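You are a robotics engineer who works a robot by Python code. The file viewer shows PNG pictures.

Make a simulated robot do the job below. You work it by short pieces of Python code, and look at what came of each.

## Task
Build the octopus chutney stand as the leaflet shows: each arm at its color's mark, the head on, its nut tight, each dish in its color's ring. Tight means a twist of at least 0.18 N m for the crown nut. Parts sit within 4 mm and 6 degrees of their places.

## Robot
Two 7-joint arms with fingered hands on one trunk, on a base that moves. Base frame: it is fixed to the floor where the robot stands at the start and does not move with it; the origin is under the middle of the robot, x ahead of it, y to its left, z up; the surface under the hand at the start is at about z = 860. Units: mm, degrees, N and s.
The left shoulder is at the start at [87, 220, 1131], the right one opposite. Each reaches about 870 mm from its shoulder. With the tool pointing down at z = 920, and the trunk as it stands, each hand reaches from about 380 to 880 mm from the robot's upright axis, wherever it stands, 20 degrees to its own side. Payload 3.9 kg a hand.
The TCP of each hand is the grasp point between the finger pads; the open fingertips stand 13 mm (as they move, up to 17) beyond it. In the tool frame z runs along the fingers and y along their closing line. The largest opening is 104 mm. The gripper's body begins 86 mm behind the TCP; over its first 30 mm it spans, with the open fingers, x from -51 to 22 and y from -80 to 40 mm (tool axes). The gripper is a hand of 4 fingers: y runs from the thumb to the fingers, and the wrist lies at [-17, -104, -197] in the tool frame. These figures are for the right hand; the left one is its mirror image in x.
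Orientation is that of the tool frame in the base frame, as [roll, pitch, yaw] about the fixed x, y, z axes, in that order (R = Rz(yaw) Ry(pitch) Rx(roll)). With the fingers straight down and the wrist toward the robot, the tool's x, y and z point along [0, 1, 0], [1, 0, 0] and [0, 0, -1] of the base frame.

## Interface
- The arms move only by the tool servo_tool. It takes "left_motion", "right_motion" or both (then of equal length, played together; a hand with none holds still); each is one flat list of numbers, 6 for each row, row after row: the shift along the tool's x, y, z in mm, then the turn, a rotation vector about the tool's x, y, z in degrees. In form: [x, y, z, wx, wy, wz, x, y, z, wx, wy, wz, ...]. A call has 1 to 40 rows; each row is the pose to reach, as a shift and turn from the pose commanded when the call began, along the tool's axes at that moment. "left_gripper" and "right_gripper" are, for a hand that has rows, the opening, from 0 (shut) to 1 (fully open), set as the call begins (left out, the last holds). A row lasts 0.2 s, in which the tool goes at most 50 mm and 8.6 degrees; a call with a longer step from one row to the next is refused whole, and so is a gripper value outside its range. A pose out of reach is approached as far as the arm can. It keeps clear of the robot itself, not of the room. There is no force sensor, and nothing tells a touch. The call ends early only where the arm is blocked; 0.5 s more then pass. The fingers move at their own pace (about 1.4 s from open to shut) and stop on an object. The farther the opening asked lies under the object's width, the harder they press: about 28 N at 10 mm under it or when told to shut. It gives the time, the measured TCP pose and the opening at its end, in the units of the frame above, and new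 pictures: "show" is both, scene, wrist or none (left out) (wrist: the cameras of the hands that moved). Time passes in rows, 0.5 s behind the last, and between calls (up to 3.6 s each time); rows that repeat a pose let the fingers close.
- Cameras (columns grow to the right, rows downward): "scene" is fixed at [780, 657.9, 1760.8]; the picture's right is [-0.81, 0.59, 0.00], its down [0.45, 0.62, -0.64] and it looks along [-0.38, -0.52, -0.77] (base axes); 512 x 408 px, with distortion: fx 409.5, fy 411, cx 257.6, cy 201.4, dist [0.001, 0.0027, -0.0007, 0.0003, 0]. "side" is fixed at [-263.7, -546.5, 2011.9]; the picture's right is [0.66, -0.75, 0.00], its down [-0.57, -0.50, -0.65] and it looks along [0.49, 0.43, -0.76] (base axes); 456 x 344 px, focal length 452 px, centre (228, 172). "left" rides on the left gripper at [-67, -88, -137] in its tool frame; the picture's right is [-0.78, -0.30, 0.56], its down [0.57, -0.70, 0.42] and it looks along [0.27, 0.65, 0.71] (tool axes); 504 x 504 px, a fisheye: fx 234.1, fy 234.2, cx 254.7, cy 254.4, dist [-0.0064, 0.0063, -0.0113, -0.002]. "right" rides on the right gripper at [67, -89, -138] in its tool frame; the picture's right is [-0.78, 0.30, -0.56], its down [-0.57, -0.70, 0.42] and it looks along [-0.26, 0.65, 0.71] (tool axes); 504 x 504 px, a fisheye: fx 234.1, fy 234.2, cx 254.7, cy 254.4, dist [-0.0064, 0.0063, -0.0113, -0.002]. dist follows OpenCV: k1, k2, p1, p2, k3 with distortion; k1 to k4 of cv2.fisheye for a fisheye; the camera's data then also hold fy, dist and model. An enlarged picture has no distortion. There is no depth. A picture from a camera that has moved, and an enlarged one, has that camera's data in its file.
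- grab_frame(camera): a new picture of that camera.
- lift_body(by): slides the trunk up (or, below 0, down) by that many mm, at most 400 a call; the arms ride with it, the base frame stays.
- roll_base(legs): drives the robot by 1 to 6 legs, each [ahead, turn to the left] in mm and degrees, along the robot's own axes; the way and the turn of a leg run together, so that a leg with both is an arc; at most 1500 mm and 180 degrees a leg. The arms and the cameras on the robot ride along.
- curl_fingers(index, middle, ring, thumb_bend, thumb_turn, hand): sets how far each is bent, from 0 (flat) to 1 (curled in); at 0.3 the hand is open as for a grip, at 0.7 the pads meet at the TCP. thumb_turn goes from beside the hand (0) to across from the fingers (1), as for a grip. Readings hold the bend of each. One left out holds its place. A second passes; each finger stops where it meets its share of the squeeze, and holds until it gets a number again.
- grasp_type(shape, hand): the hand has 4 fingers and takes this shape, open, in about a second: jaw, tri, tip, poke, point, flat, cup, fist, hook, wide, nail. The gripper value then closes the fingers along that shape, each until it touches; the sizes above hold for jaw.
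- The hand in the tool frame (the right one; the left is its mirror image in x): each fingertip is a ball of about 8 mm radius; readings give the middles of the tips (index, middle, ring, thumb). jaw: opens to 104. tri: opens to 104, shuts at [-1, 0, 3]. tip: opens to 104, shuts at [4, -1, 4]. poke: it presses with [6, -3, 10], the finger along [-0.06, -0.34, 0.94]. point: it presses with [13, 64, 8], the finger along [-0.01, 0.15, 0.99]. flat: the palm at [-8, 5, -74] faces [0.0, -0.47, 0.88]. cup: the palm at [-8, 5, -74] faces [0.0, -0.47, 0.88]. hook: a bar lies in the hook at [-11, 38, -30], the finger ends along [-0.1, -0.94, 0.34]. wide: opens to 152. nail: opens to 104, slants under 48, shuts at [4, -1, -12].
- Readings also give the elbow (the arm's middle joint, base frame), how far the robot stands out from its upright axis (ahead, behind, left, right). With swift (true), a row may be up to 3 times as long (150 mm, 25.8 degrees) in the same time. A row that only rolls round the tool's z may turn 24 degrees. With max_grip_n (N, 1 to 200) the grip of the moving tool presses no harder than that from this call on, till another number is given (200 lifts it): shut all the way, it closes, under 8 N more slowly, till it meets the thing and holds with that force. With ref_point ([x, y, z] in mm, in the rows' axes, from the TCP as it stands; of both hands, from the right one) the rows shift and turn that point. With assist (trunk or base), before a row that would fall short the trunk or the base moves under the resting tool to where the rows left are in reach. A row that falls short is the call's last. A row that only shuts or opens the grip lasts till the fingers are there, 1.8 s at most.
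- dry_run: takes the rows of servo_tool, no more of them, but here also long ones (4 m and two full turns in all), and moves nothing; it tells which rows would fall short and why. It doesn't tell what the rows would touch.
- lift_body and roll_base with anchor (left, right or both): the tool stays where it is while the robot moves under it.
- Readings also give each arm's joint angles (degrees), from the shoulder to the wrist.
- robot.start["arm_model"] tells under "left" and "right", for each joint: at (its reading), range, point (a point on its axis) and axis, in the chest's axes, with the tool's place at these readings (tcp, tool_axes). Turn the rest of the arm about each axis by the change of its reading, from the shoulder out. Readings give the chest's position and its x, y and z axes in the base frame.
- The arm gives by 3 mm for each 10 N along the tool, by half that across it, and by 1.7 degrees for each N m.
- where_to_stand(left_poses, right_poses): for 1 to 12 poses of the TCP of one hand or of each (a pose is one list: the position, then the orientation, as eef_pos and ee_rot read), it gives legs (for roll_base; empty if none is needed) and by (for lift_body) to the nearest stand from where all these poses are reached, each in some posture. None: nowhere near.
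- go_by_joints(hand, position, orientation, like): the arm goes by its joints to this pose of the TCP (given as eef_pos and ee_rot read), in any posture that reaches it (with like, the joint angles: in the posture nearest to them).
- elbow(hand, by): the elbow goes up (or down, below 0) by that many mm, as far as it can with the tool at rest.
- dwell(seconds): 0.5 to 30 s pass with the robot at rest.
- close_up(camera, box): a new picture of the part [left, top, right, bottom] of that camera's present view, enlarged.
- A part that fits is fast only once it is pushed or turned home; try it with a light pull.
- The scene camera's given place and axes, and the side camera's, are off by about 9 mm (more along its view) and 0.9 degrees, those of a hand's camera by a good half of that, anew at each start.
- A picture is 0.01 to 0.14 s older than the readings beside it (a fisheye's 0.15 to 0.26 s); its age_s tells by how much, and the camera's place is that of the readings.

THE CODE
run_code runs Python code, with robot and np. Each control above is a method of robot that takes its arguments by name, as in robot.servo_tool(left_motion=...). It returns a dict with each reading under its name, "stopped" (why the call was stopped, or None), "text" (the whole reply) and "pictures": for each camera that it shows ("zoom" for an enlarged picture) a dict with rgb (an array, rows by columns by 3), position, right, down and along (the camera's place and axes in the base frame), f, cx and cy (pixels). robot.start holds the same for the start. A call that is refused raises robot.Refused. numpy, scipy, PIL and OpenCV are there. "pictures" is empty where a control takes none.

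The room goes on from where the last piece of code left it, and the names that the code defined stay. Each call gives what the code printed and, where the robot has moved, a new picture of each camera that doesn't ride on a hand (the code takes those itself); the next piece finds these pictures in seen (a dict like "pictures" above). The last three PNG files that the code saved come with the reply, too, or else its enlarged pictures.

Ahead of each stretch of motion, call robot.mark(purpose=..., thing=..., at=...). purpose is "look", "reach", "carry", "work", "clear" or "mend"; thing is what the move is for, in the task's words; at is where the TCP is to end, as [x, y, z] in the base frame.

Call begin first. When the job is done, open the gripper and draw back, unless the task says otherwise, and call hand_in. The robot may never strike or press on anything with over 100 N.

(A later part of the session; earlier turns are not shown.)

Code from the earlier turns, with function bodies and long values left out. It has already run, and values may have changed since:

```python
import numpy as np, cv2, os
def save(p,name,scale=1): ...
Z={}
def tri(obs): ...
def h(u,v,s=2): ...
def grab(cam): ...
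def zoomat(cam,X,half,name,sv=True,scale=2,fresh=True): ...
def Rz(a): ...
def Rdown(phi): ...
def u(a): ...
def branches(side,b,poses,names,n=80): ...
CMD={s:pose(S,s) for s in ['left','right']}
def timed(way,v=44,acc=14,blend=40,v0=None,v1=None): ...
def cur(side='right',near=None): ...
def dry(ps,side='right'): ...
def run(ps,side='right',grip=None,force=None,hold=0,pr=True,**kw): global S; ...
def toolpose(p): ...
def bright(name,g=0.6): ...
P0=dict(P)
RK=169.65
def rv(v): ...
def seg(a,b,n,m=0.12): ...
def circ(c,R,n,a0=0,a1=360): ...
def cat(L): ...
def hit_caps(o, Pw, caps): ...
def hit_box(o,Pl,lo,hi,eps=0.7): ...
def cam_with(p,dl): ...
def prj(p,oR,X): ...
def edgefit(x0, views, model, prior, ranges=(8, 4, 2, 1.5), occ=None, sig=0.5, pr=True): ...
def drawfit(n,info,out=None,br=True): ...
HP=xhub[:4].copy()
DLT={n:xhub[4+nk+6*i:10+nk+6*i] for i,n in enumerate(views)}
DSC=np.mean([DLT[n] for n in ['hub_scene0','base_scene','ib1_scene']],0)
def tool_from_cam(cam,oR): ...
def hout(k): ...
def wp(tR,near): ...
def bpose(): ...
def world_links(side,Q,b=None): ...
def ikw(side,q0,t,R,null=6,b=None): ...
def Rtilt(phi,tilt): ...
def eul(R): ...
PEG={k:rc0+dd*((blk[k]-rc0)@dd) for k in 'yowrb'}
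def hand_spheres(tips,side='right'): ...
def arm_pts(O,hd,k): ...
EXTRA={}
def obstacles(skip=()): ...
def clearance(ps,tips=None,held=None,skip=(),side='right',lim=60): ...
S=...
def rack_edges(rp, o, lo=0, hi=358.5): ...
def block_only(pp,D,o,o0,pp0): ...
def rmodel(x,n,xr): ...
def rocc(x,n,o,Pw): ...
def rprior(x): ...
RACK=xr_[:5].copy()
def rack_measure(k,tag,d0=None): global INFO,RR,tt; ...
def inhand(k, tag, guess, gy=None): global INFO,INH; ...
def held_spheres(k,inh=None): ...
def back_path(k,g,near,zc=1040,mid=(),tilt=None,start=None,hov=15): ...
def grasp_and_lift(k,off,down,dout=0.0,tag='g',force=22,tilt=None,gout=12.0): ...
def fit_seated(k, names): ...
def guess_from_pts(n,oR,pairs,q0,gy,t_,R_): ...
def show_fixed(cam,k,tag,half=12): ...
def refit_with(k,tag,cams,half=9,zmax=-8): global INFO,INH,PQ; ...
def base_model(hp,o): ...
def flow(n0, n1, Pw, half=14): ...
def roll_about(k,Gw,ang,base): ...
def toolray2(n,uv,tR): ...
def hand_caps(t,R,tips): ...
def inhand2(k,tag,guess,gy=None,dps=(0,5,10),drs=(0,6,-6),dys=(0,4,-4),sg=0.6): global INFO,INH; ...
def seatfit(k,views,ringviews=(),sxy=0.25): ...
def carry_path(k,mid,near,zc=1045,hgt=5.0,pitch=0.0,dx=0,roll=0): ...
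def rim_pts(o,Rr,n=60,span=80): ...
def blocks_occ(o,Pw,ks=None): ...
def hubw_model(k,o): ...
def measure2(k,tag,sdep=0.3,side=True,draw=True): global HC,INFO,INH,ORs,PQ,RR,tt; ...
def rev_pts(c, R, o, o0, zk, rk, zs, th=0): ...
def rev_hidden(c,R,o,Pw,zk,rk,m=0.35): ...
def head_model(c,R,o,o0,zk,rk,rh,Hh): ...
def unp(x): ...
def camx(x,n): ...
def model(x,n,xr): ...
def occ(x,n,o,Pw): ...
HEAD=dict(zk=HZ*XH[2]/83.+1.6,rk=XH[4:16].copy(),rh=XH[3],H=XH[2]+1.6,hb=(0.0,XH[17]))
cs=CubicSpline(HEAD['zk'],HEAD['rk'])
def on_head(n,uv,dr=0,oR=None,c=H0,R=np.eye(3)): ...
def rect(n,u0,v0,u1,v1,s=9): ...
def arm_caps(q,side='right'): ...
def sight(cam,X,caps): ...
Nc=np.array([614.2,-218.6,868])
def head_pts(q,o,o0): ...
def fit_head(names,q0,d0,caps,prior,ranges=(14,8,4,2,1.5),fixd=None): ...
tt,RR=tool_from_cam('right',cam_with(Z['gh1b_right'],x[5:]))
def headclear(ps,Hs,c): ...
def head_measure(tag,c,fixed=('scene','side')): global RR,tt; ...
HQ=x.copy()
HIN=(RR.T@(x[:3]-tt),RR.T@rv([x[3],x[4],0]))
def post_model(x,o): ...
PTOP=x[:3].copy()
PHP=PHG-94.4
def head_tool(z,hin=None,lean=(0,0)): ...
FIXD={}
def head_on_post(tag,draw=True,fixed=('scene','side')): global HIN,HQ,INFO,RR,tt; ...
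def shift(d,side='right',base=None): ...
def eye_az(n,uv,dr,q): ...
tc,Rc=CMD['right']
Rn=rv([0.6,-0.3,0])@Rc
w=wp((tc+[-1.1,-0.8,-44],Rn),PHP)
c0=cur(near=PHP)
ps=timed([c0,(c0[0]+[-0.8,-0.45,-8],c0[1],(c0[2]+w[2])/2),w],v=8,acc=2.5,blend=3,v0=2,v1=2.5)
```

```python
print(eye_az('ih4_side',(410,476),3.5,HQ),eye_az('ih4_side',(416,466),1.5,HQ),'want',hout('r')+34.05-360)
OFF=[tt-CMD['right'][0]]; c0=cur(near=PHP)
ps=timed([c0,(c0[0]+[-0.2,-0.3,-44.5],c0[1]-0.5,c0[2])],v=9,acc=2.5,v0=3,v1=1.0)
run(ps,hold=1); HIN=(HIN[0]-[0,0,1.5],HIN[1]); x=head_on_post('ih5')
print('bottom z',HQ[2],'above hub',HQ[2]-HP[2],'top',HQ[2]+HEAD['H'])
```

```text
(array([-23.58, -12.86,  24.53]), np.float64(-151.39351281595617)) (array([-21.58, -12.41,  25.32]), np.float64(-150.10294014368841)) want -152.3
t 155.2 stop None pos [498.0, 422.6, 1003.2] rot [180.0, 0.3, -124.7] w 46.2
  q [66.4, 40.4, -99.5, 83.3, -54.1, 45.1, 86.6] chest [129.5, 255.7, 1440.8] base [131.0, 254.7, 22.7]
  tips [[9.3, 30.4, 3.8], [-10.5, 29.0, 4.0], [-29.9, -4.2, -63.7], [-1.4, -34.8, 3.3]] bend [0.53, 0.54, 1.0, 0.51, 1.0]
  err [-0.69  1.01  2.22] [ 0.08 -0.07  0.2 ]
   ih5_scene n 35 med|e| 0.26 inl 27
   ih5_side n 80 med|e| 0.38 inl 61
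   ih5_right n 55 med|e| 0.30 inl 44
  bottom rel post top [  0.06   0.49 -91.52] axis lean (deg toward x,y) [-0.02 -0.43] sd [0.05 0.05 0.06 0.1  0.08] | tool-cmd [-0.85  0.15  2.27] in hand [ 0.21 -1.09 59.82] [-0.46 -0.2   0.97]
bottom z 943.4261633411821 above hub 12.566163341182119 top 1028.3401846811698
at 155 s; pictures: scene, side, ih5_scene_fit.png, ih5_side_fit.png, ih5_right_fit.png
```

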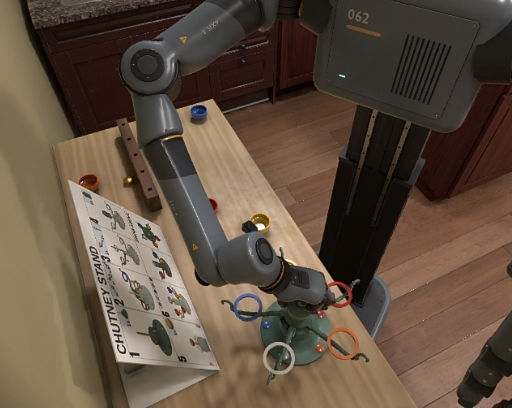

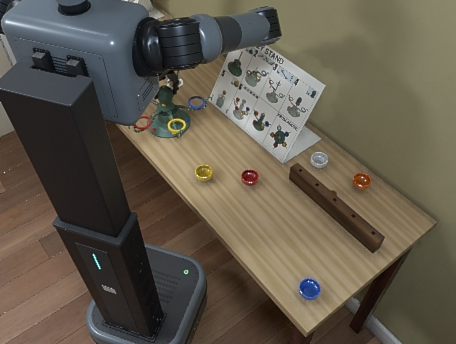

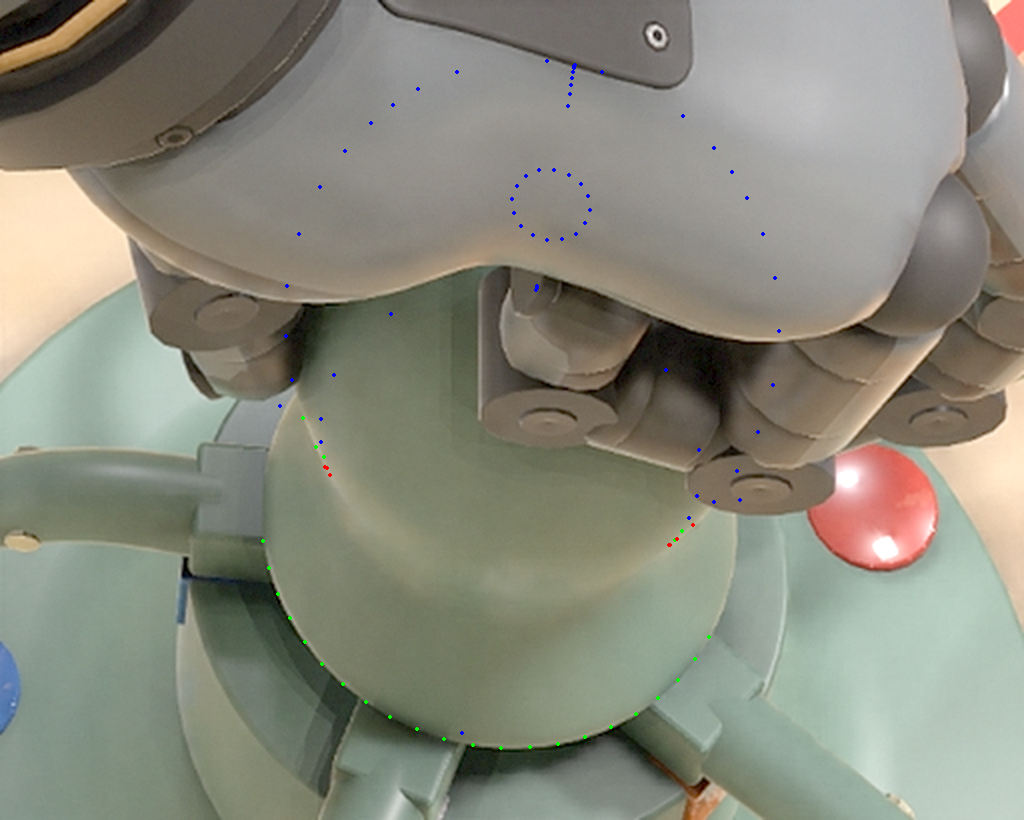

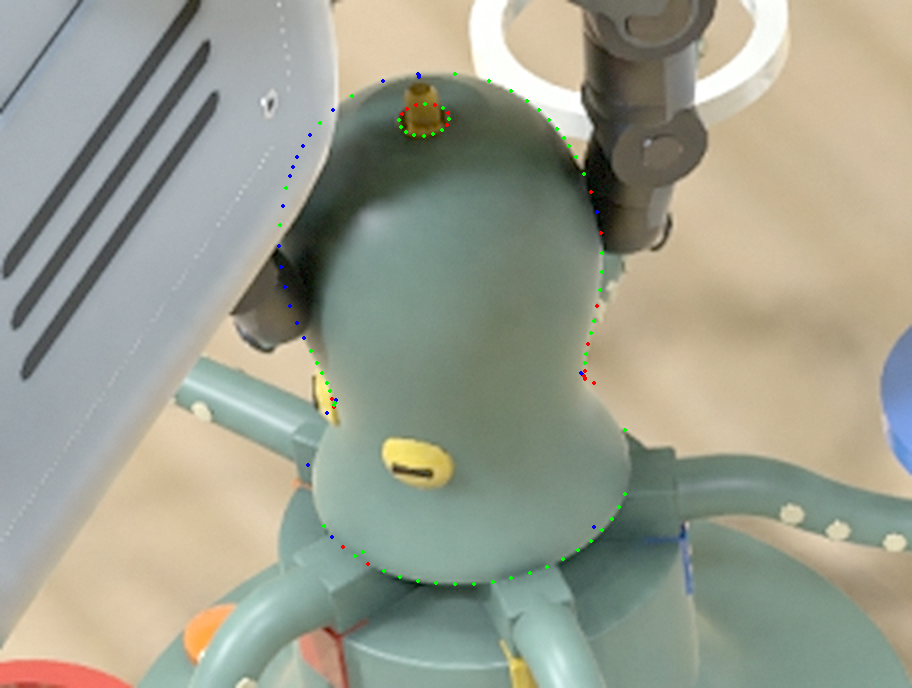

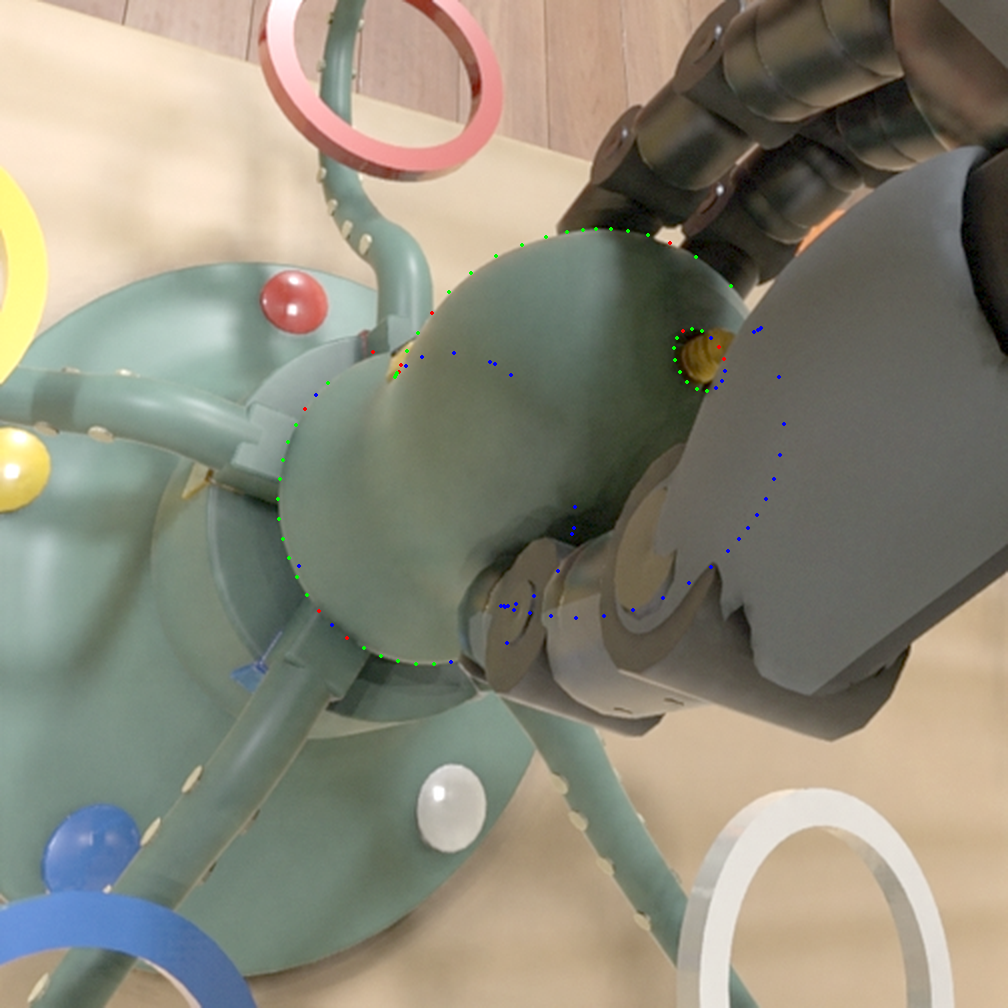

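```python
print(S['right joints allow a turn about the tool\'s z of'])
def nut_pts(c,R,o,o0,Rn,Hn,top=True):
    ol=R.T@(o0-c); az=np.degrees(np.arctan2(ol[1],ol[0])); D=np.hypot(*ol[:2]); a=np.degrees(np.arccos(min(0.99,Rn/D))); L=[circ([0,0,0.3],Rn-0.2,22,az-a+8,az+a-2)]
    if top: L.append(circ([0,0,Hn],Rn-0.2,22,az+a+8,az+360-a-2))
    for s in (1,-1): P_=Rn*u(az+s*a); L.append(seg(P_+[0,0,1],P_+[0,0,Hn-1],5,0.05))
    P_,T_=cat(L); return P_@R.T+c,T_@R.T
zoomat('scene',Nc,12,'nut_scene1',sv=False); zoomat('side',Nc,12,'nut_side1',sv=False)
views=['nut_scene1','nut_side1','nut_right','go1b_right']; D0={'go1b_right':np.array([-0.05,-0.73,-0.13,-0.11,0.3,-0.04])}
def camx(x,n): return cam_with(Z[n],np.r_[x[5:8],0,0,0] if n=='nut_right' else D0.get(n,np.zeros(6)))
def model(x,n,xr): oR=camx(x,n); return (oR,)+nut_pts(x[:3],np.eye(3),oR[0],camx(xr,n)[0],x[3],x[4])
def rack_occ(o,Pw): R=Rz(RK); return hit_box(R.T@(o-RACK[:3]),(Pw-RACK[:3])@R,[-16.5,-2,-61],[16.5,360,0.7],0)
x,sd,info=edgefit([614.2,-218.6,860,12.7,12,0,0,0],views,model,lambda x:np.r_[(x[2]-860)/1,x[5:]/2],(14,8,4,2,1.5),lambda x,n,o,Pw:rack_occ(o,Pw))
print(x.round(2),sd.round(2)); NUT=dict(c=x[:3].copy(),R=x[3],H=x[4]); print((NUT['c']-RACK[:3])@Rz(RK))
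print('apex',tri([(Z['nut_scene1'],h(490,347)),(Z['nut_right'],h(552,472)),(Z['go1b_right'],h(127,152))]))
for n in ['nut_scene1','go1b_right']: drawfit(n,info)
tN=NUT['c']+[0,0,13]
for dz in (0,-120,-240):
    b=list(bpose()); b[3]+=dz; print(dz); branches('right',b,[(tN,Rdown(79.65)),(tN,Rdown(-85))],['B','A'],n=60)
```

```text
[190.0, -270.0]
   nut_scene1 n 54 med|e| 0.34 inl 42
   nut_side1 n 16 med|e| 1.08 inl 5
   nut_right n 40 med|e| 0.30 inl 30
   go1b_right n 21 med|e| 0.79 inl 10
[ 614.42 -218.01  863.76   13.27    9.26    0.15    0.7     1.12] [0.02 0.05 0.08 0.03 0.09 0.37 0.13 0.91]
[-46.3  137.84 -56.46]
apex (array([ 613.96, -218.32,  876.32]), [0.42, 0.29, 0.68])
0
B:  | m 35 [  -1   51   11   37   94  -80 -118] el[  95 -452 -177] | m 19 [ 11  63 -96  21  18  72  30] el[ 115 -466 -154]
A:  | m 43 [-21  56 -20  85  16 -69 129] el[   4 -455 -164] | m 40 [  30   82  -92   74 -124   47  -40] el[ 154 -499  -49]
-120
B:  | m 38 [ -28   69   12   71  117  -74 -102] el[   4 -492  -91] | m 53 [ -3  94 -69  62   4  62  36] el[  75 -514   -9]
A:  | m 30 [-10   7  35  99 -24 -83  72] el[  39 -275 -284] | m 43 [  28  103  -81   95 -121   54  -46] el[ 106 -508   48]
-240
B:  | m 23 [-34  61  40  86 105 -92 -86] el[ -32 -477 -102] | m 32 [ 18 115 -91  79   8  66  37] el[  73 -498   95]
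A:  | m 23 [ 11   0  54 111 -38 -92  46] el[ 143 -244 -281] | m 24 [  37  123  -81  108 -111   59  -58] el[  56 -483  129]
at 155 s; pictures: nut_scene1_fit.png, go1b_right_fit.png
```

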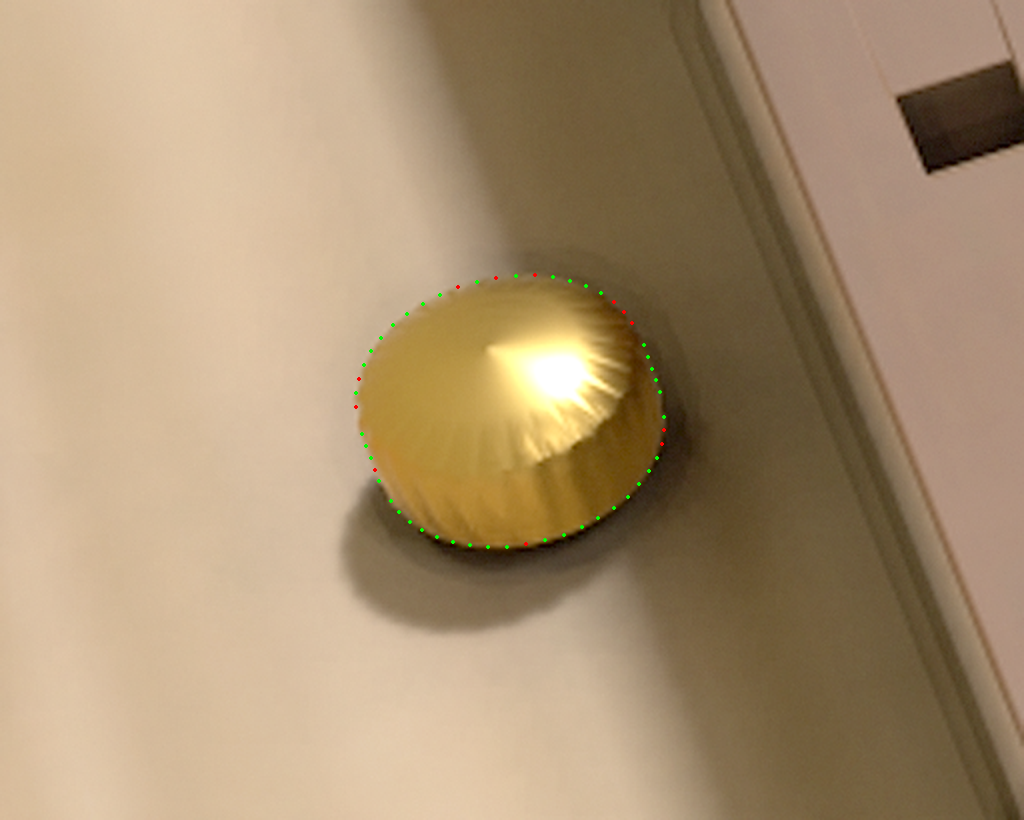

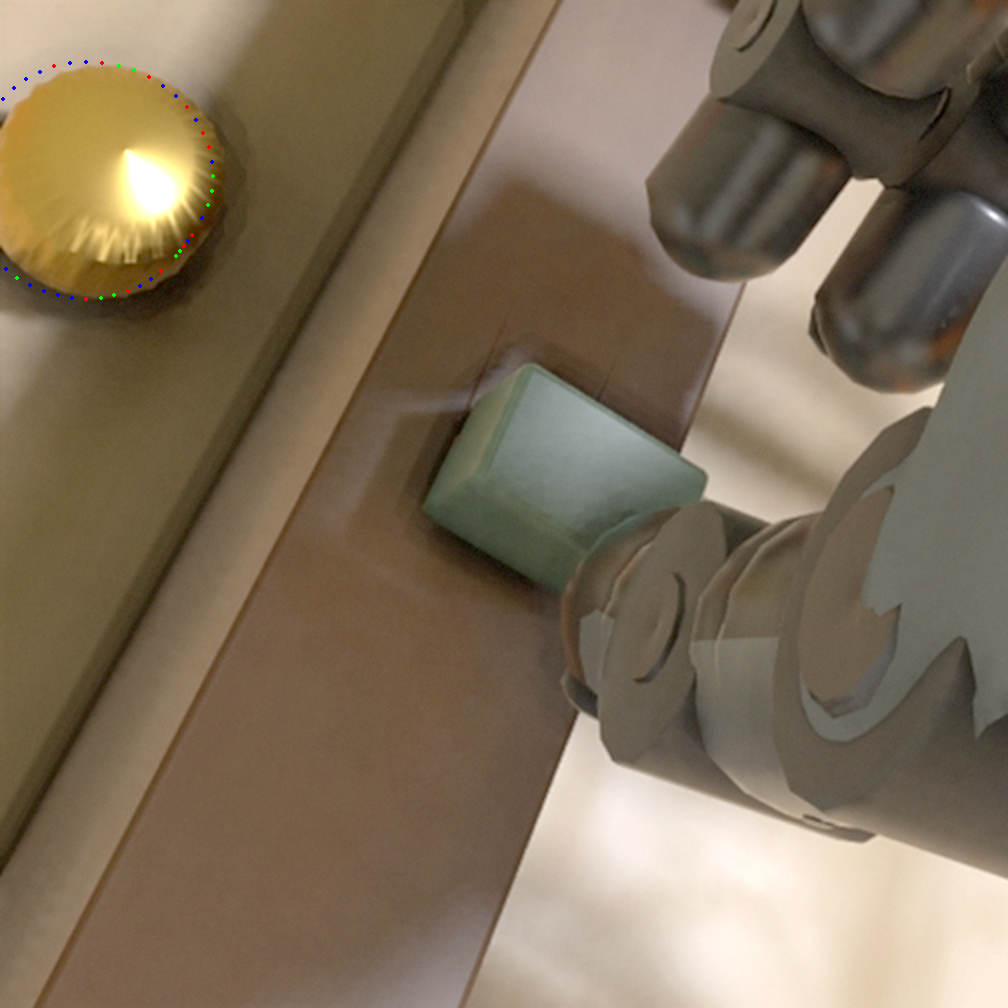

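```python
apex,e=tri([(Z['nut_scene1'],h(490,347)),(Z['nut_right'],h(552,472)),(Z['go1b_right'],h(127,152))])
def camx(x,n): return cam_with(Z[n],np.r_[x[5:8],0,0,0] if n=='nut_right' else (np.r_[x[8:11],-0.11,0.3,-0.04] if n=='go1b_right' else np.zeros(6)))
def pri(x):
    r=[(x[2]-860.5)/1.5,*(x[5:8]/1.5),*((x[8:11]-[-0.05,-0.73,-0.13])/0.7)]
    A=np.array([[x[0],x[1],x[11]]])
    for n,uv in (('nut_scene1',(490,347)),('nut_right',(552,472)),('go1b_right',(127,152))): r+=list((prj(Z[n],camx(x,n),A)[0]-h(*uv))/0.5)
    return np.array(r)
x,sd,info=edgefit([613.9,-218.4,861,13.0,11.5,0,0,0,0,-0.7,-0.1,876.3],views,model,pri,(10,6,4,2,1.5),lambda x,n,o,Pw:rack_occ(o,Pw))
print(x.round(2),sd.round(2)); NUT=dict(c=x[:3].copy(),R=x[3],H=x[4],A=x[11]-x[2]); print((NUT['c']-RACK[:3])@Rz(RK))
for n in ['nut_scene1','nut_side1','go1b_right']: drawfit(n,info)
c0=cur(near=PHP); tN=NUT['c']+[0,0,13]
ps=timed([c0,(c0[0]+[0,0,75],c0[1]),(np.array([540,150,1085.]),-245),(tN+[0,15,130],-280.35),(tN,-280.35)],blend=[0,40,100,60,0])
r=dry(ps)
```

```text
nut_scene1 n 54 med|e| 0.36 inl 41
   nut_side1 n 15 med|e| 1.10 inl 6
   nut_right n 40 med|e| 0.35 inl 31
   go1b_right n 41 med|e| 0.39 inl 36
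[ 614.41 -217.94  863.8    13.19    9.31    0.8     0.55   -0.48    1.75    0.62    1.37  877.16] [0.02 0.06 0.08 0.03 0.1  0.35 0.12 0.85 0.06 0.22 0.4  0.12]
[-46.27 137.77 -56.41]
22 every row is in reach
right fingertips at the last pose, as now bent (base frame): [[611.0, -187.0, 873.0], [631.0, -191.0, 873.0], [643.0, -227.0, 941.0], [609.0, -252.0, 874.0]]
at 155 s; pictures: scene, side, nut_scene1_fit.png, nut_side1_fit.png, go1b_right_fit.png
```

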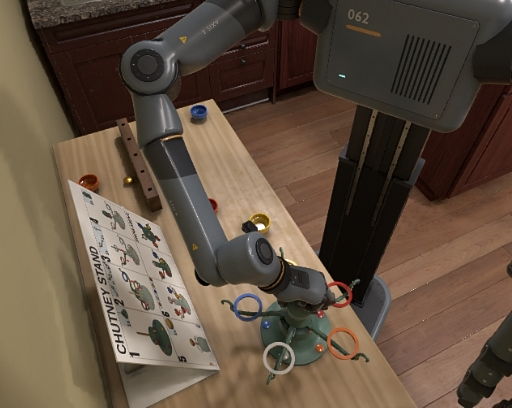

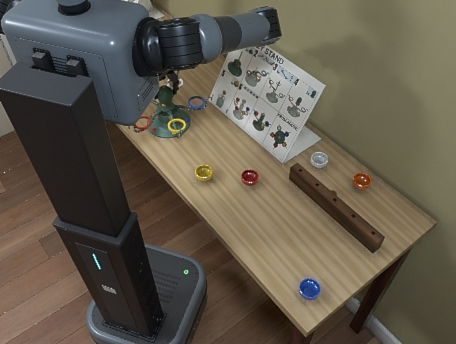

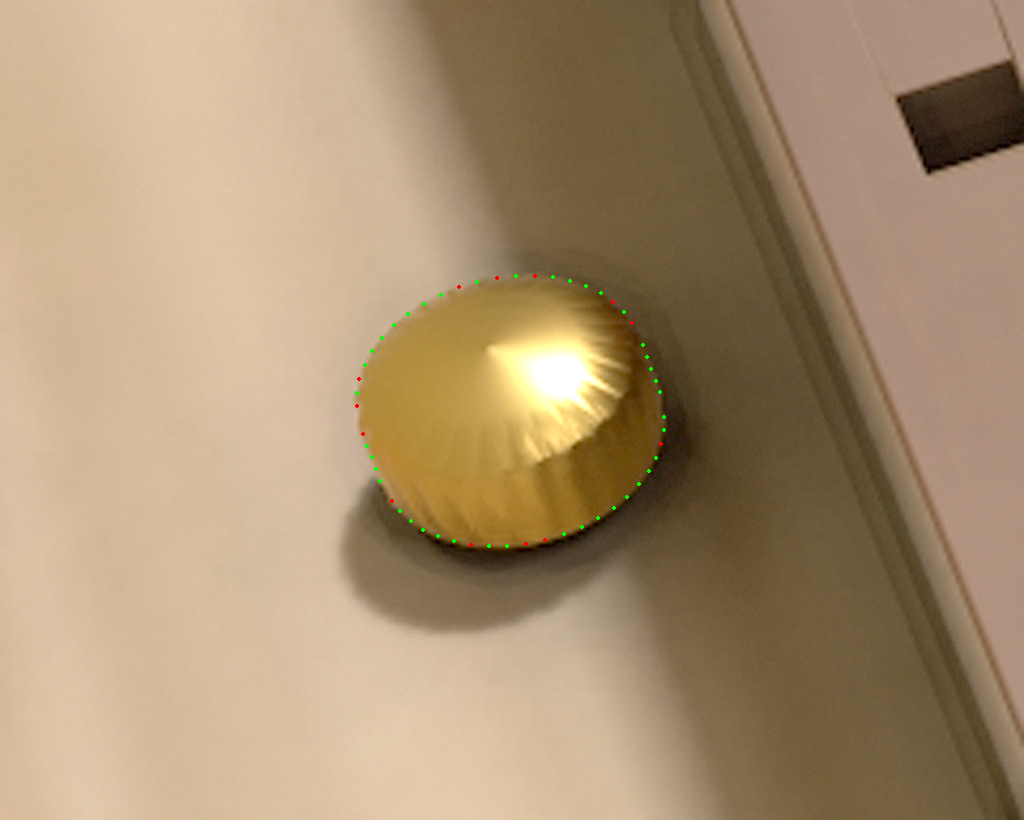

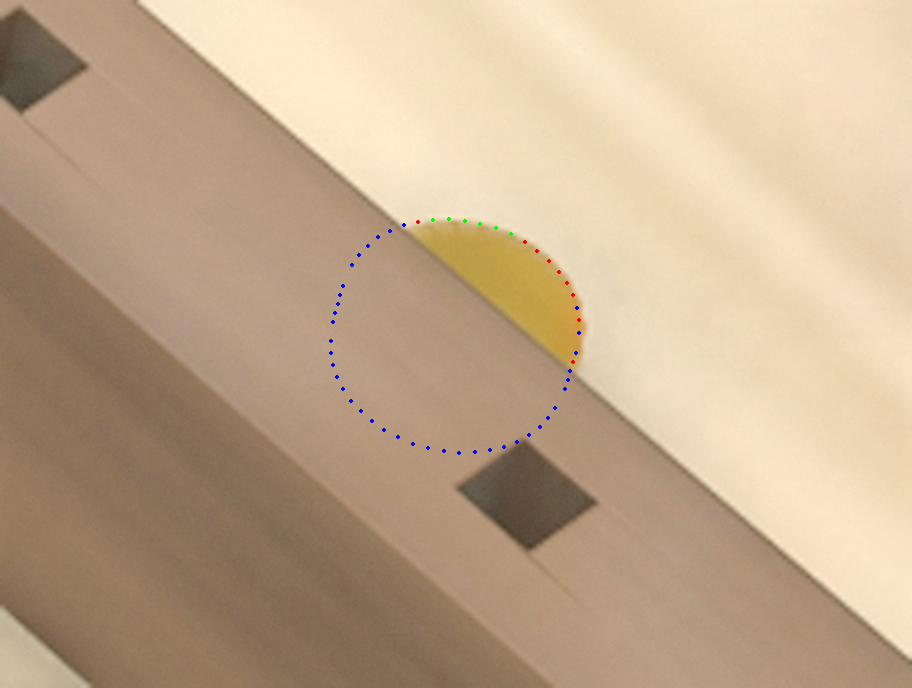

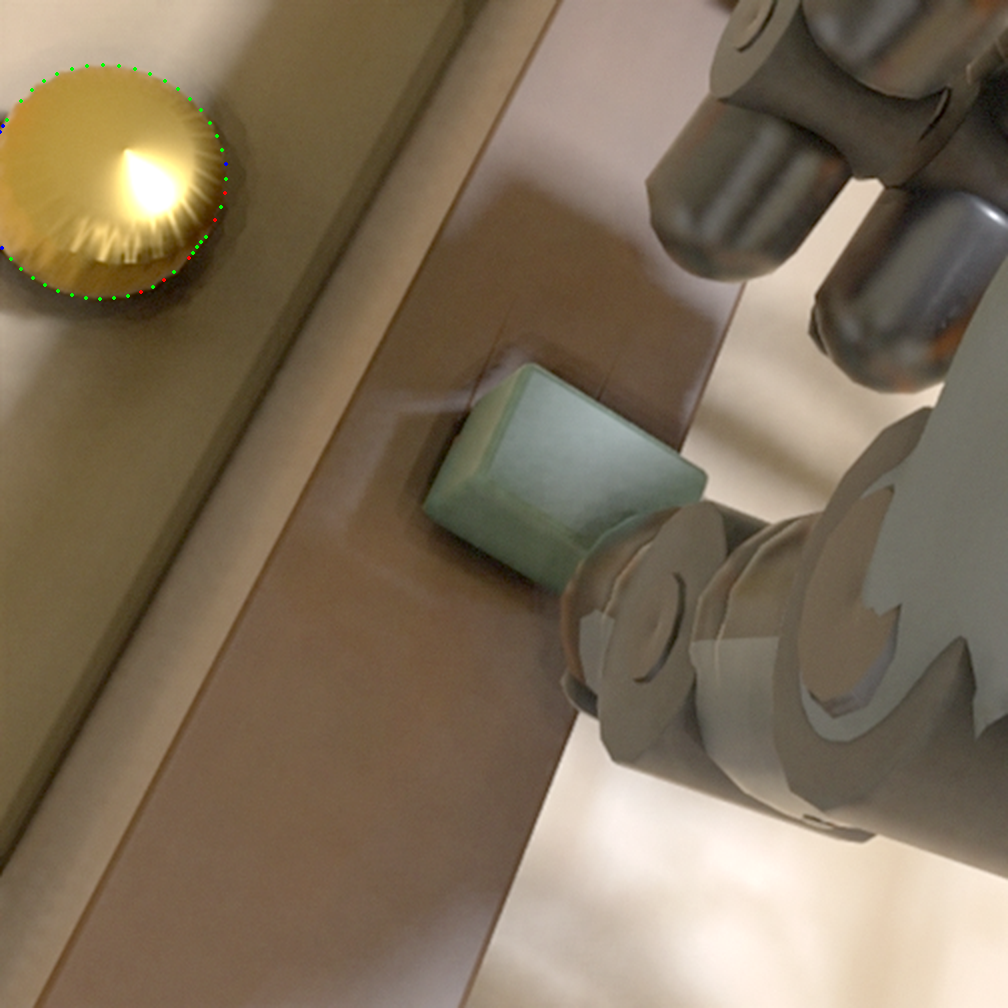

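```python
PHN=-285.4; Rn_=Rdown(PHN)
EXTRA.pop('head',None)
EXTRA['head']=[np.r_[PTOP[:2],943.4+z_,float(cs(z_))] for z_ in (30,45,56)]
EXTRA['rack']=[np.r_[(RACK[:3]+s_*u(RK+90)+o_*u(RK))[:2],z_,3] for s_ in np.linspace(0,358,90) for o_ in (-12.7,12.7) for z_ in (875,890,905,917.2)]
DISH0={'r':(481,17),'y':(396,144),'w':(694,-109),'o':(709,-263),'b':(287,-356)}
for k_,p_ in DISH0.items(): EXTRA['dish '+k_]=[np.r_[p_[0]+27*np.cos(a),p_[1]+27*np.sin(a),884,4] for a in np.linspace(0,6.28,24)]
NG=np.r_[NUT['c'][:2],860+13.3]-Rn_@np.array([-0.3,0.5,0])
c0=cur(near=PHP); st=(c0[0]+[0,0,2.2],c0[1],c0[2]); away=-u(RK)
way=[st,(c0[0]+[0,0,85],c0[1]),(np.array([540,170,1090.]),-242),(NG+14*away+[-6,20,150],PHN+2),(NG+7*away+[0,0,75],PHN),(NG+3*away+[0,0,24],PHN)]
ps=[shift([0,0,1.5]),shift([0,0,2.2]),shift([0,0,2.2])]+timed(way,v=44,acc=10,blend=[0,35,100,60,20,0],v1=2)
tp60=[[10.7,38,4.3],[-11,38,4.2],[-30,-7,-55],[0,-38,3.2]]
clearance(ps[6:],tips=tp60); clearance([(NG,Rn_)],tips=tp60); print(len(ps)); r=dry(ps)
q=np.array(S['right_joint angles'])
for p_ in ps[::4]+ps[-1:]:
    q,e,m=ikw('right',q,*p_,null=2); T,R,PP=world_links('right',q); print(p_[0].round(0),q.round(0),'elbow',PP[0][3].round(0),'wrist',PP[0][5].round(0))
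```

```text
{'post': (42.2, 0, array([-11.,  38.,   4.])), 'head': (46.7, 0, array([-11.,  38.,   4.])), 'rack': (15.8, 19, array([ 11.,  50., -18.])), 'dish w': (48.0, 19, array([-10.,  49., -10.])), 'dish o': (54.0, 19, array([-33.,  17., -33.]))}
{'rack': (11.5, 0, array([ 12.,  49., -44.])), 'dish w': (45.1, 0, array([-10.,  50., -19.])), 'dish o': (42.7, 0, array([-33.,  17., -33.]))}
26
26 every row is in reach
right fingertips at the last pose, as now bent (base frame): [[616.0, -187.0, 894.0], [635.0, -194.0, 894.0], [645.0, -230.0, 962.0], [609.0, -253.0, 895.0]]
[ 499.  422. 1002.] [ 63.  40. -95.  82. -59.  48.  88.] elbow [ 569.   70. 1354.] wrist [ 594.  375. 1199.]
[ 499.  422. 1030.] [ 63.  43. -91.  86. -62.  51.  92.] elbow [ 571.   61. 1361.] wrist [ 594.  375. 1226.]
[ 516.  315. 1088.] [ 58.  70. -86. 108. -62.  48.  98.] elbow [ 543.  -62. 1414.] wrist [ 600.  250. 1284.]
[ 546.  144. 1083.] [ 37. 101. -79. 116. -44.  41.  76.] elbow [ 439. -164. 1484.] wrist [ 606.   56. 1279.]
[ 583.  -24. 1055.] [ 20. 112. -81. 105. -11.  42.  44.] elbow [ 400. -175. 1523.] wrist [ 611. -125. 1252.]
[ 618. -188. 1017.] [ 10. 102. -84.  75.  11.  56.  35.] elbow [ 407. -183. 1472.] wrist [ 613. -294. 1213.]
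[ 617. -219.  904.] [  7.  75. -84.  41.  12.  63.  33.] elbow [ 410. -163. 1340.] wrist [ 606. -324. 1101.]
[ 617. -219.  897.] [  6.  73. -81.  38.  10.  64.  34.] elbow [ 408. -159. 1329.] wrist [ 605. -324. 1094.]
at 155 s; pictures: scene, side
```

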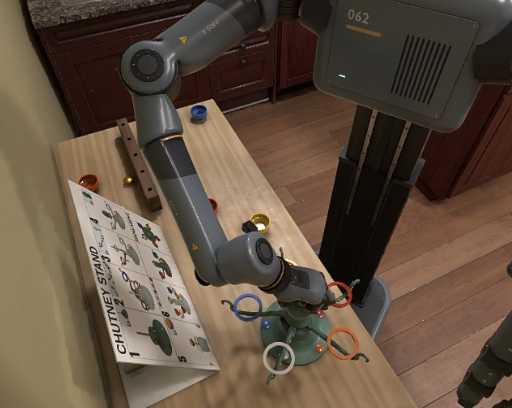

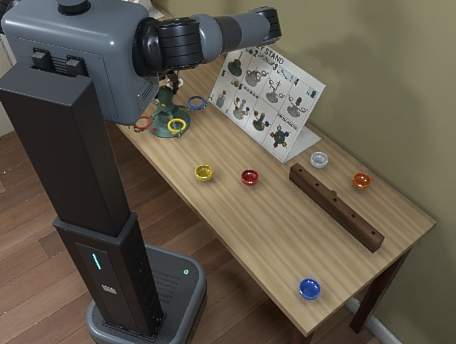

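```python
robot.mark(purpose='reach',thing='crown nut',at=[float(v) for v in NG])
run(ps,grip=0.62,force=200,hold=1)
zoomat('right',NUT['c']+[0,0,8],60,'gn1_right',sv=False); save(Z[bright('gn1_right')],'gn1_right.png',2)
zoomat('scene',NUT['c']+[0,0,20],22,'gn1_scene',sv=False); save(Z[bright('gn1_scene')],'gn1_scene.png',2)
zoomat('side',HP[:3]+[0,0,45],22,'hd_side',sv=False); save(Z[bright('hd_side')],'hd_side.png',2)
```

```text
t 161.1 stop None pos [617.9, -216.6, 897.4] rot [179.9, -0.1, 164.3] w 65.1
  q [22.0, 75.4, -115.2, 45.4, 35.1, 63.5, 25.0] chest [129.6, 255.7, 1440.9] base [131.0, 254.7, 22.7]
  tips [[10.5, 40.5, 4.4], [-10.8, 40.3, 3.7], [-30.4, -6.9, -54.0], [0.1, -41.3, 3.6]] bend [0.45, 0.45, 0.95, 0.45, 0.99]
  err [0.96 2.28 0.1 ] [ 0.12  0.07 -0.3 ]
at 161 s; pictures: scene, side, gn1_right.png, gn1_scene.png, hd_side.png
```

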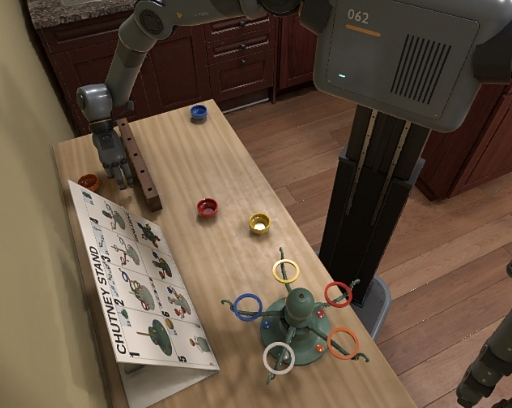

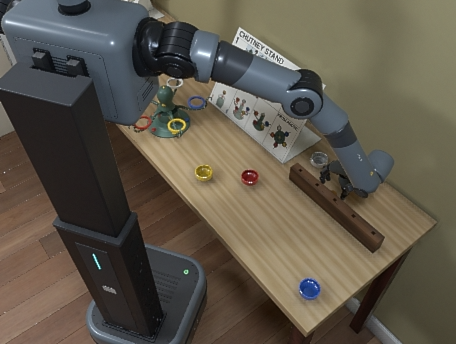

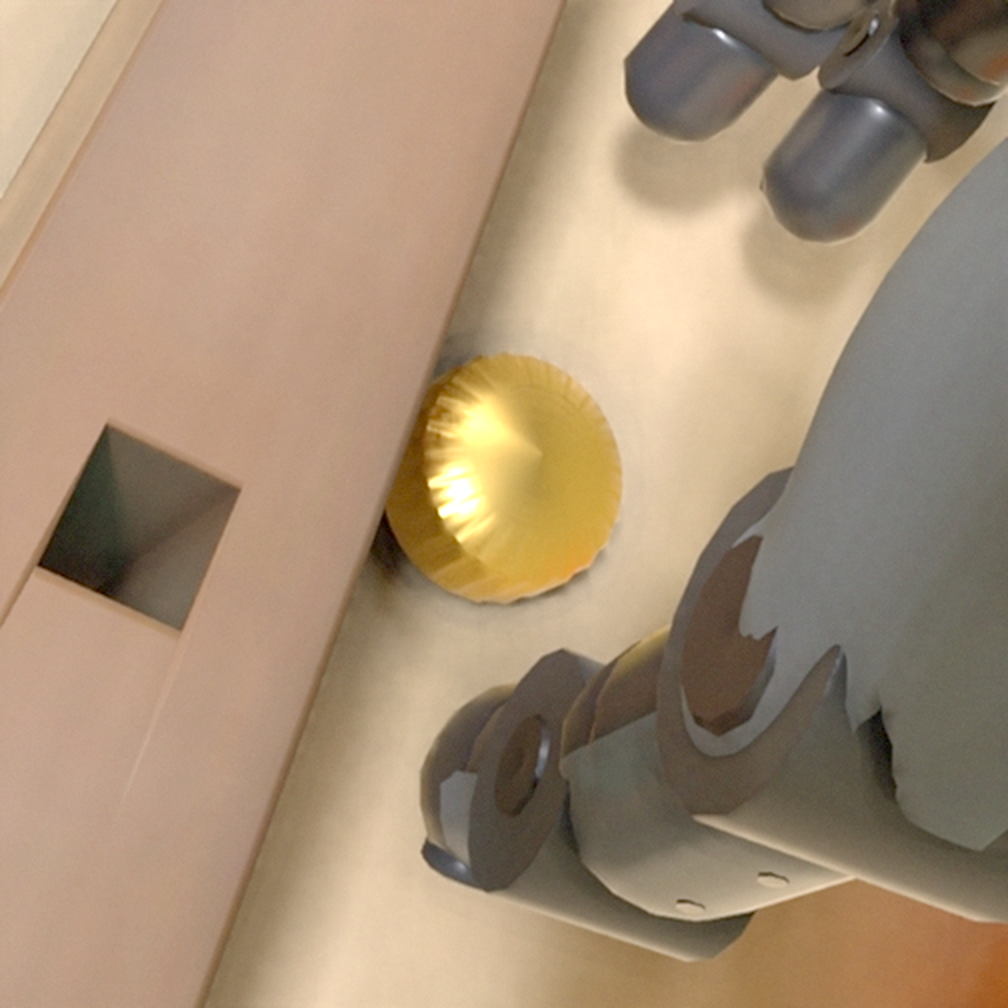

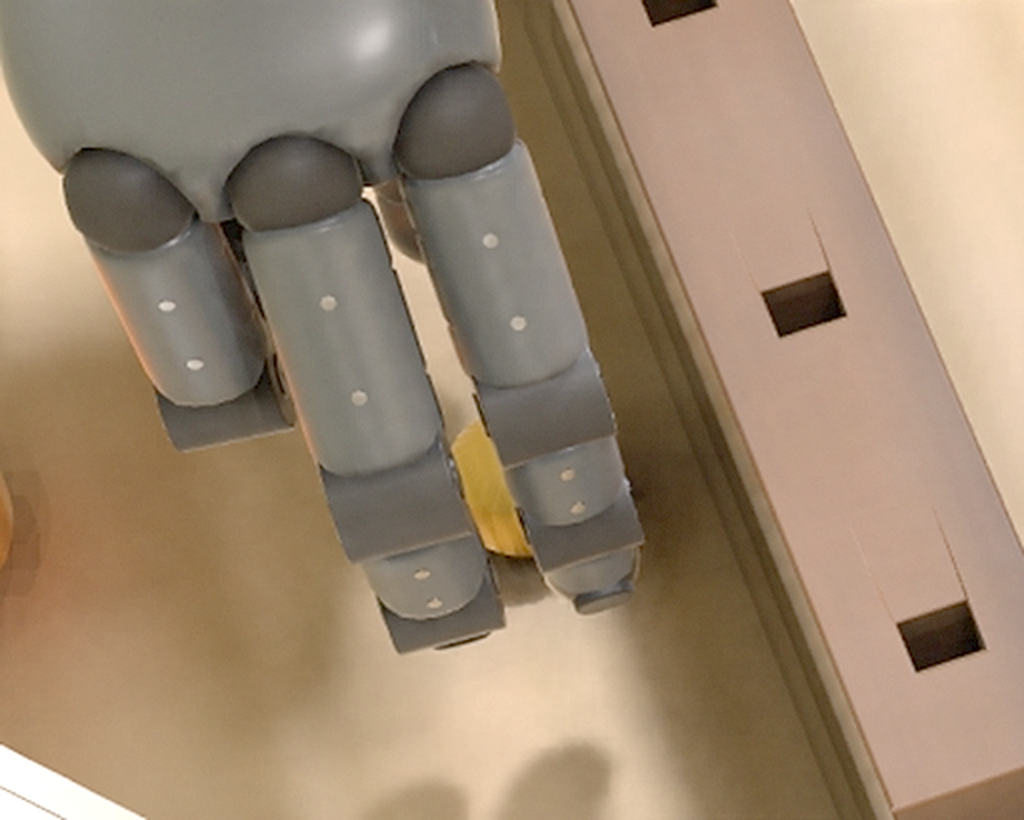

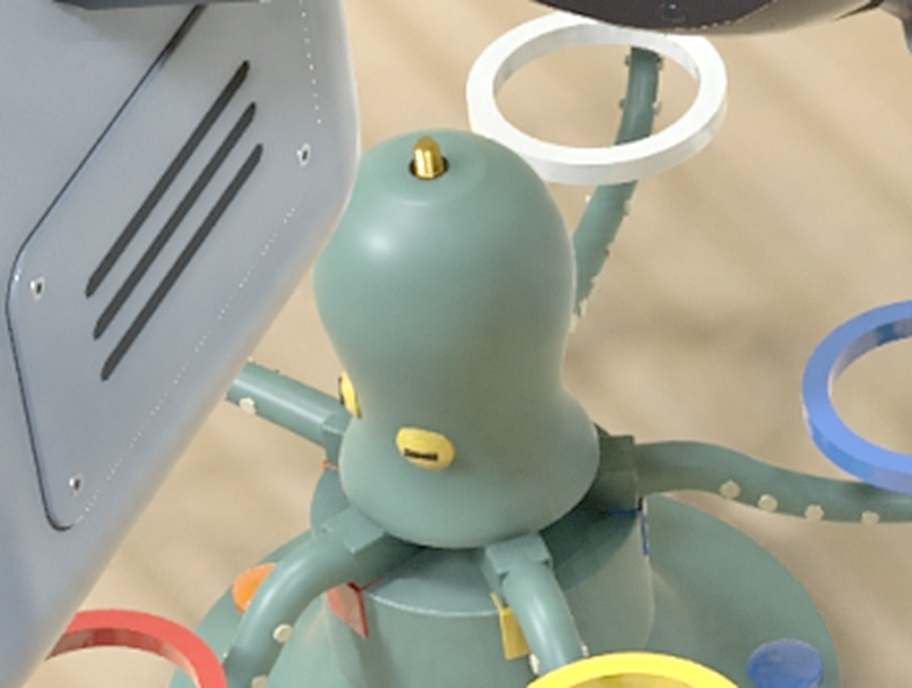

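```python
def nut_measure(tag):
    global tt,RR,INFO
    tc,Rc=CMD['right']; pr_=grab('right'); t_,R_=toolpose(pr_); d0=np.r_[(tc-t_)*0.5,0,0,0]; n=tag+'_right'
    zoomat('right',NUT['c']+[0,0,15]+12*u(RK),66,n,sv=False,fresh=False); caps=hand_caps(tc,Rc,S['right_fingertips'])
    def model(x,n,xr):
        oR=cam_with(Z[n],x); Pm,Tm=rack_edges(RACK,oR[0],110,215)
        sq=[seg(PEG['w']+Rz(RK)@np.array(a_),PEG['w']+Rz(RK)@np.array(b_),6) for a_,b_ in [((5.35,-5.35,0),(5.35,5.35,0)),((5.35,5.35,0),(-5.35,5.35,0)),((-5.35,5.35,0),(-5.35,-5.35,0)),((-5.35,-5.35,0),(5.35,-5.35,0))]]
        return (oR,)+cat([nut_pts(NUT['c'],np.eye(3),oR[0],cam_with(Z[n],xr)[0],NUT['R'],NUT['H']),(Pm[:120],Tm[:120])]+sq)
    x,sd,INFO=edgefit(d0,[n],model,lambda x:np.r_[(x[:3]-d0[:3])/2,x[3:]/0.2],(16,9,5,3,1.5),lambda x,n,o,Pw:hit_caps(o,Pw,caps)|(rack_occ(o,Pw)&(Pw[:,2]<900)))
    tt,RR=tool_from_cam('right',cam_with(Z[n],x)); print(x.round(2),'tool-cmd',tt-tc,'nut band top in tool',RR.T@(NUT['c']+[0,0,NUT['H']]-tt)); drawfit(n,INFO)
nut_measure('gn1')
zoomat('scene',HP[:3]+[0,0,50],42,'hd_scene',sv=False); FIXD.update({'hd_scene':DSC,'hd_side':DLT['hub_side0']})
x,sd,info=fit_head(['hd_scene','hd_side'],HQ[:5],np.zeros(6),[(PTOP-[0,0,7],PTOP-[0,0,1],3.6)],lambda x:np.r_[(x[:3]-HQ[:3])/3,x[3:5]/1,x[5:]],fixd=FIXD); HQ=x; print(x[:5].round(2)); drawfit('hd_scene',info)
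print(eye_az('hd_side',(421,456),3.5,HQ)); print(flow('hub5_scene','hd_scene',[P0['dotr'],P0['dotb'],P0['doto']]))
```

```text
   gn1_right n 142 med|e| 0.12 inl 127
[ 0.12  0.89 -0.29  0.16 -0.29  0.08] tool-cmd [ 1.72  2.15 -0.5 ] nut band top in tool [ 3.87 -2.41 23.66]
   hd_scene n 67 med|e| 0.15 inl 51
   hd_side n 91 med|e| 0.28 inl 62
[498.85 420.78 943.31   0.08  -0.04]
(array([-23.5 , -12.89,  24.34]), np.float64(-151.2486039526757))
[(1.0, [0.03, -0.01]), (0.95, [-0.12, -0.07]), (0.48, [10.84, -2.02])]
at 161 s; pictures: gn1_right_fit.png, hd_scene_fit.png
```

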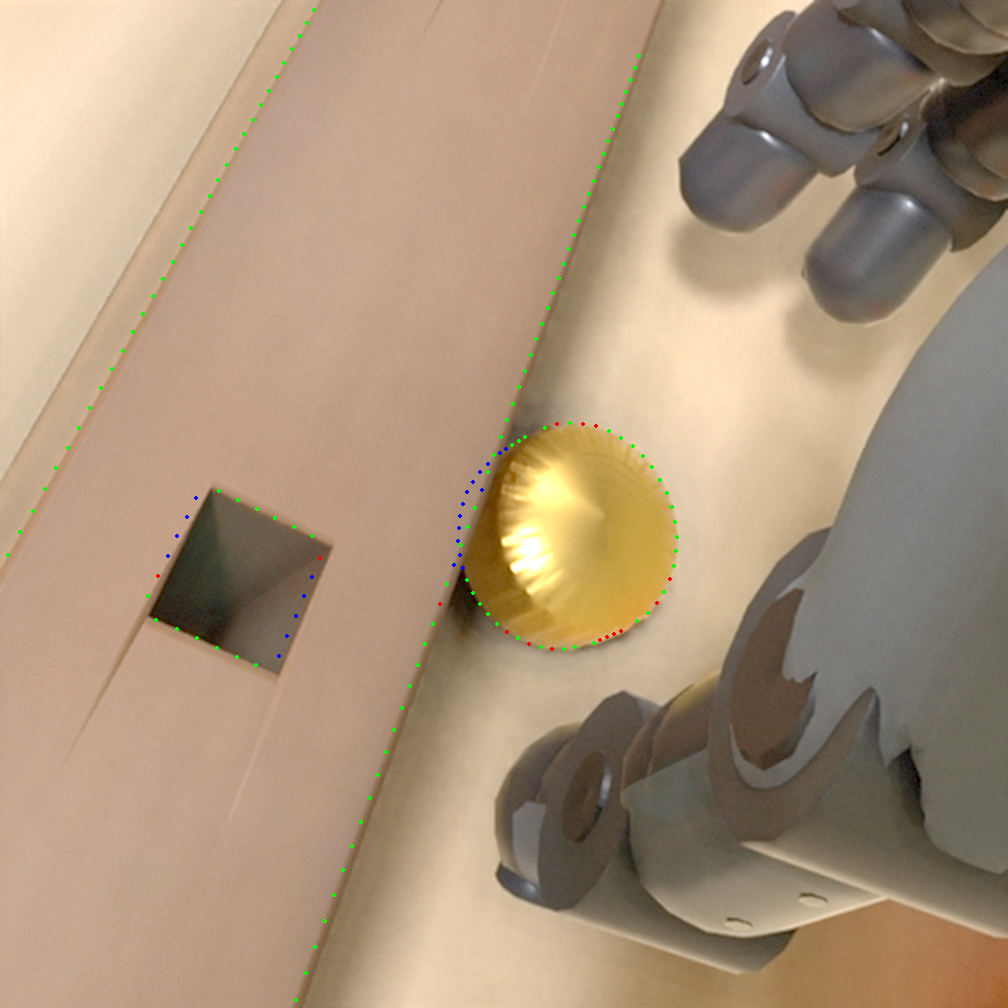

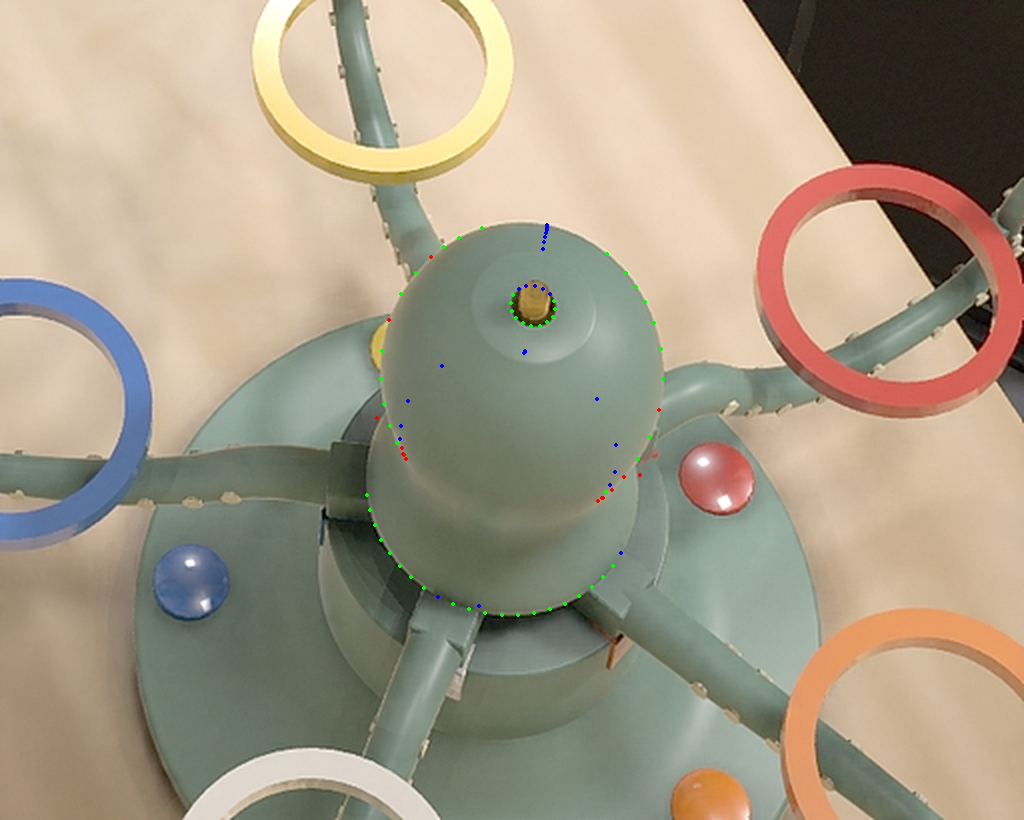

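```python
tc,Rc=CMD['right']; want=np.array([-0.8,1.8,0.3]); cur_=RR.T@(NUT['c']+[0,0,NUT['H']]-tt)
d=RR@(cur_-want); d[:2]+=0.3*(tt-tc)[:2]; print(d)
c0=cur(near=PHN)
run(timed([c0,(c0[0]+np.r_[d[:2],-13],PHN),(c0[0]+d,PHN)],v=9,acc=4,blend=5,v1=1.5),grip=0.38,hold=1)
nut_measure('gn2')
```

```text
[ -4.99  -2.08 -23.4 ]
t 162.5 stop None pos [611.5, -220.1, 875.4] rot [179.9, -0.1, 164.3] w 38.7
  q [18.3, 68.6, -115.4, 35.4, 37.9, 66.7, 25.7] chest [129.8, 255.6, 1440.9] base [131.0, 254.7, 22.7]
  tips [[8.4, 27.2, 3.9], [-11.6, 27.1, 4.6], [-30.4, -6.9, -54.0], [0.2, -27.8, 2.8]] bend [0.55, 0.55, 0.95, 0.56, 1.0]
  err [-0.45  0.86  1.5 ] [ 0.12  0.07 -0.3 ]
   gn2_right n 114 med|e| 0.17 inl 90
[ 1.02  0.67 -1.72  0.21 -0.53  0.11] tool-cmd [1.98 1.94 0.02] nut band top in tool [-0.17  1.17  0.82]
at 163 s; pictures: scene, side, gn2_right_fit.png
```

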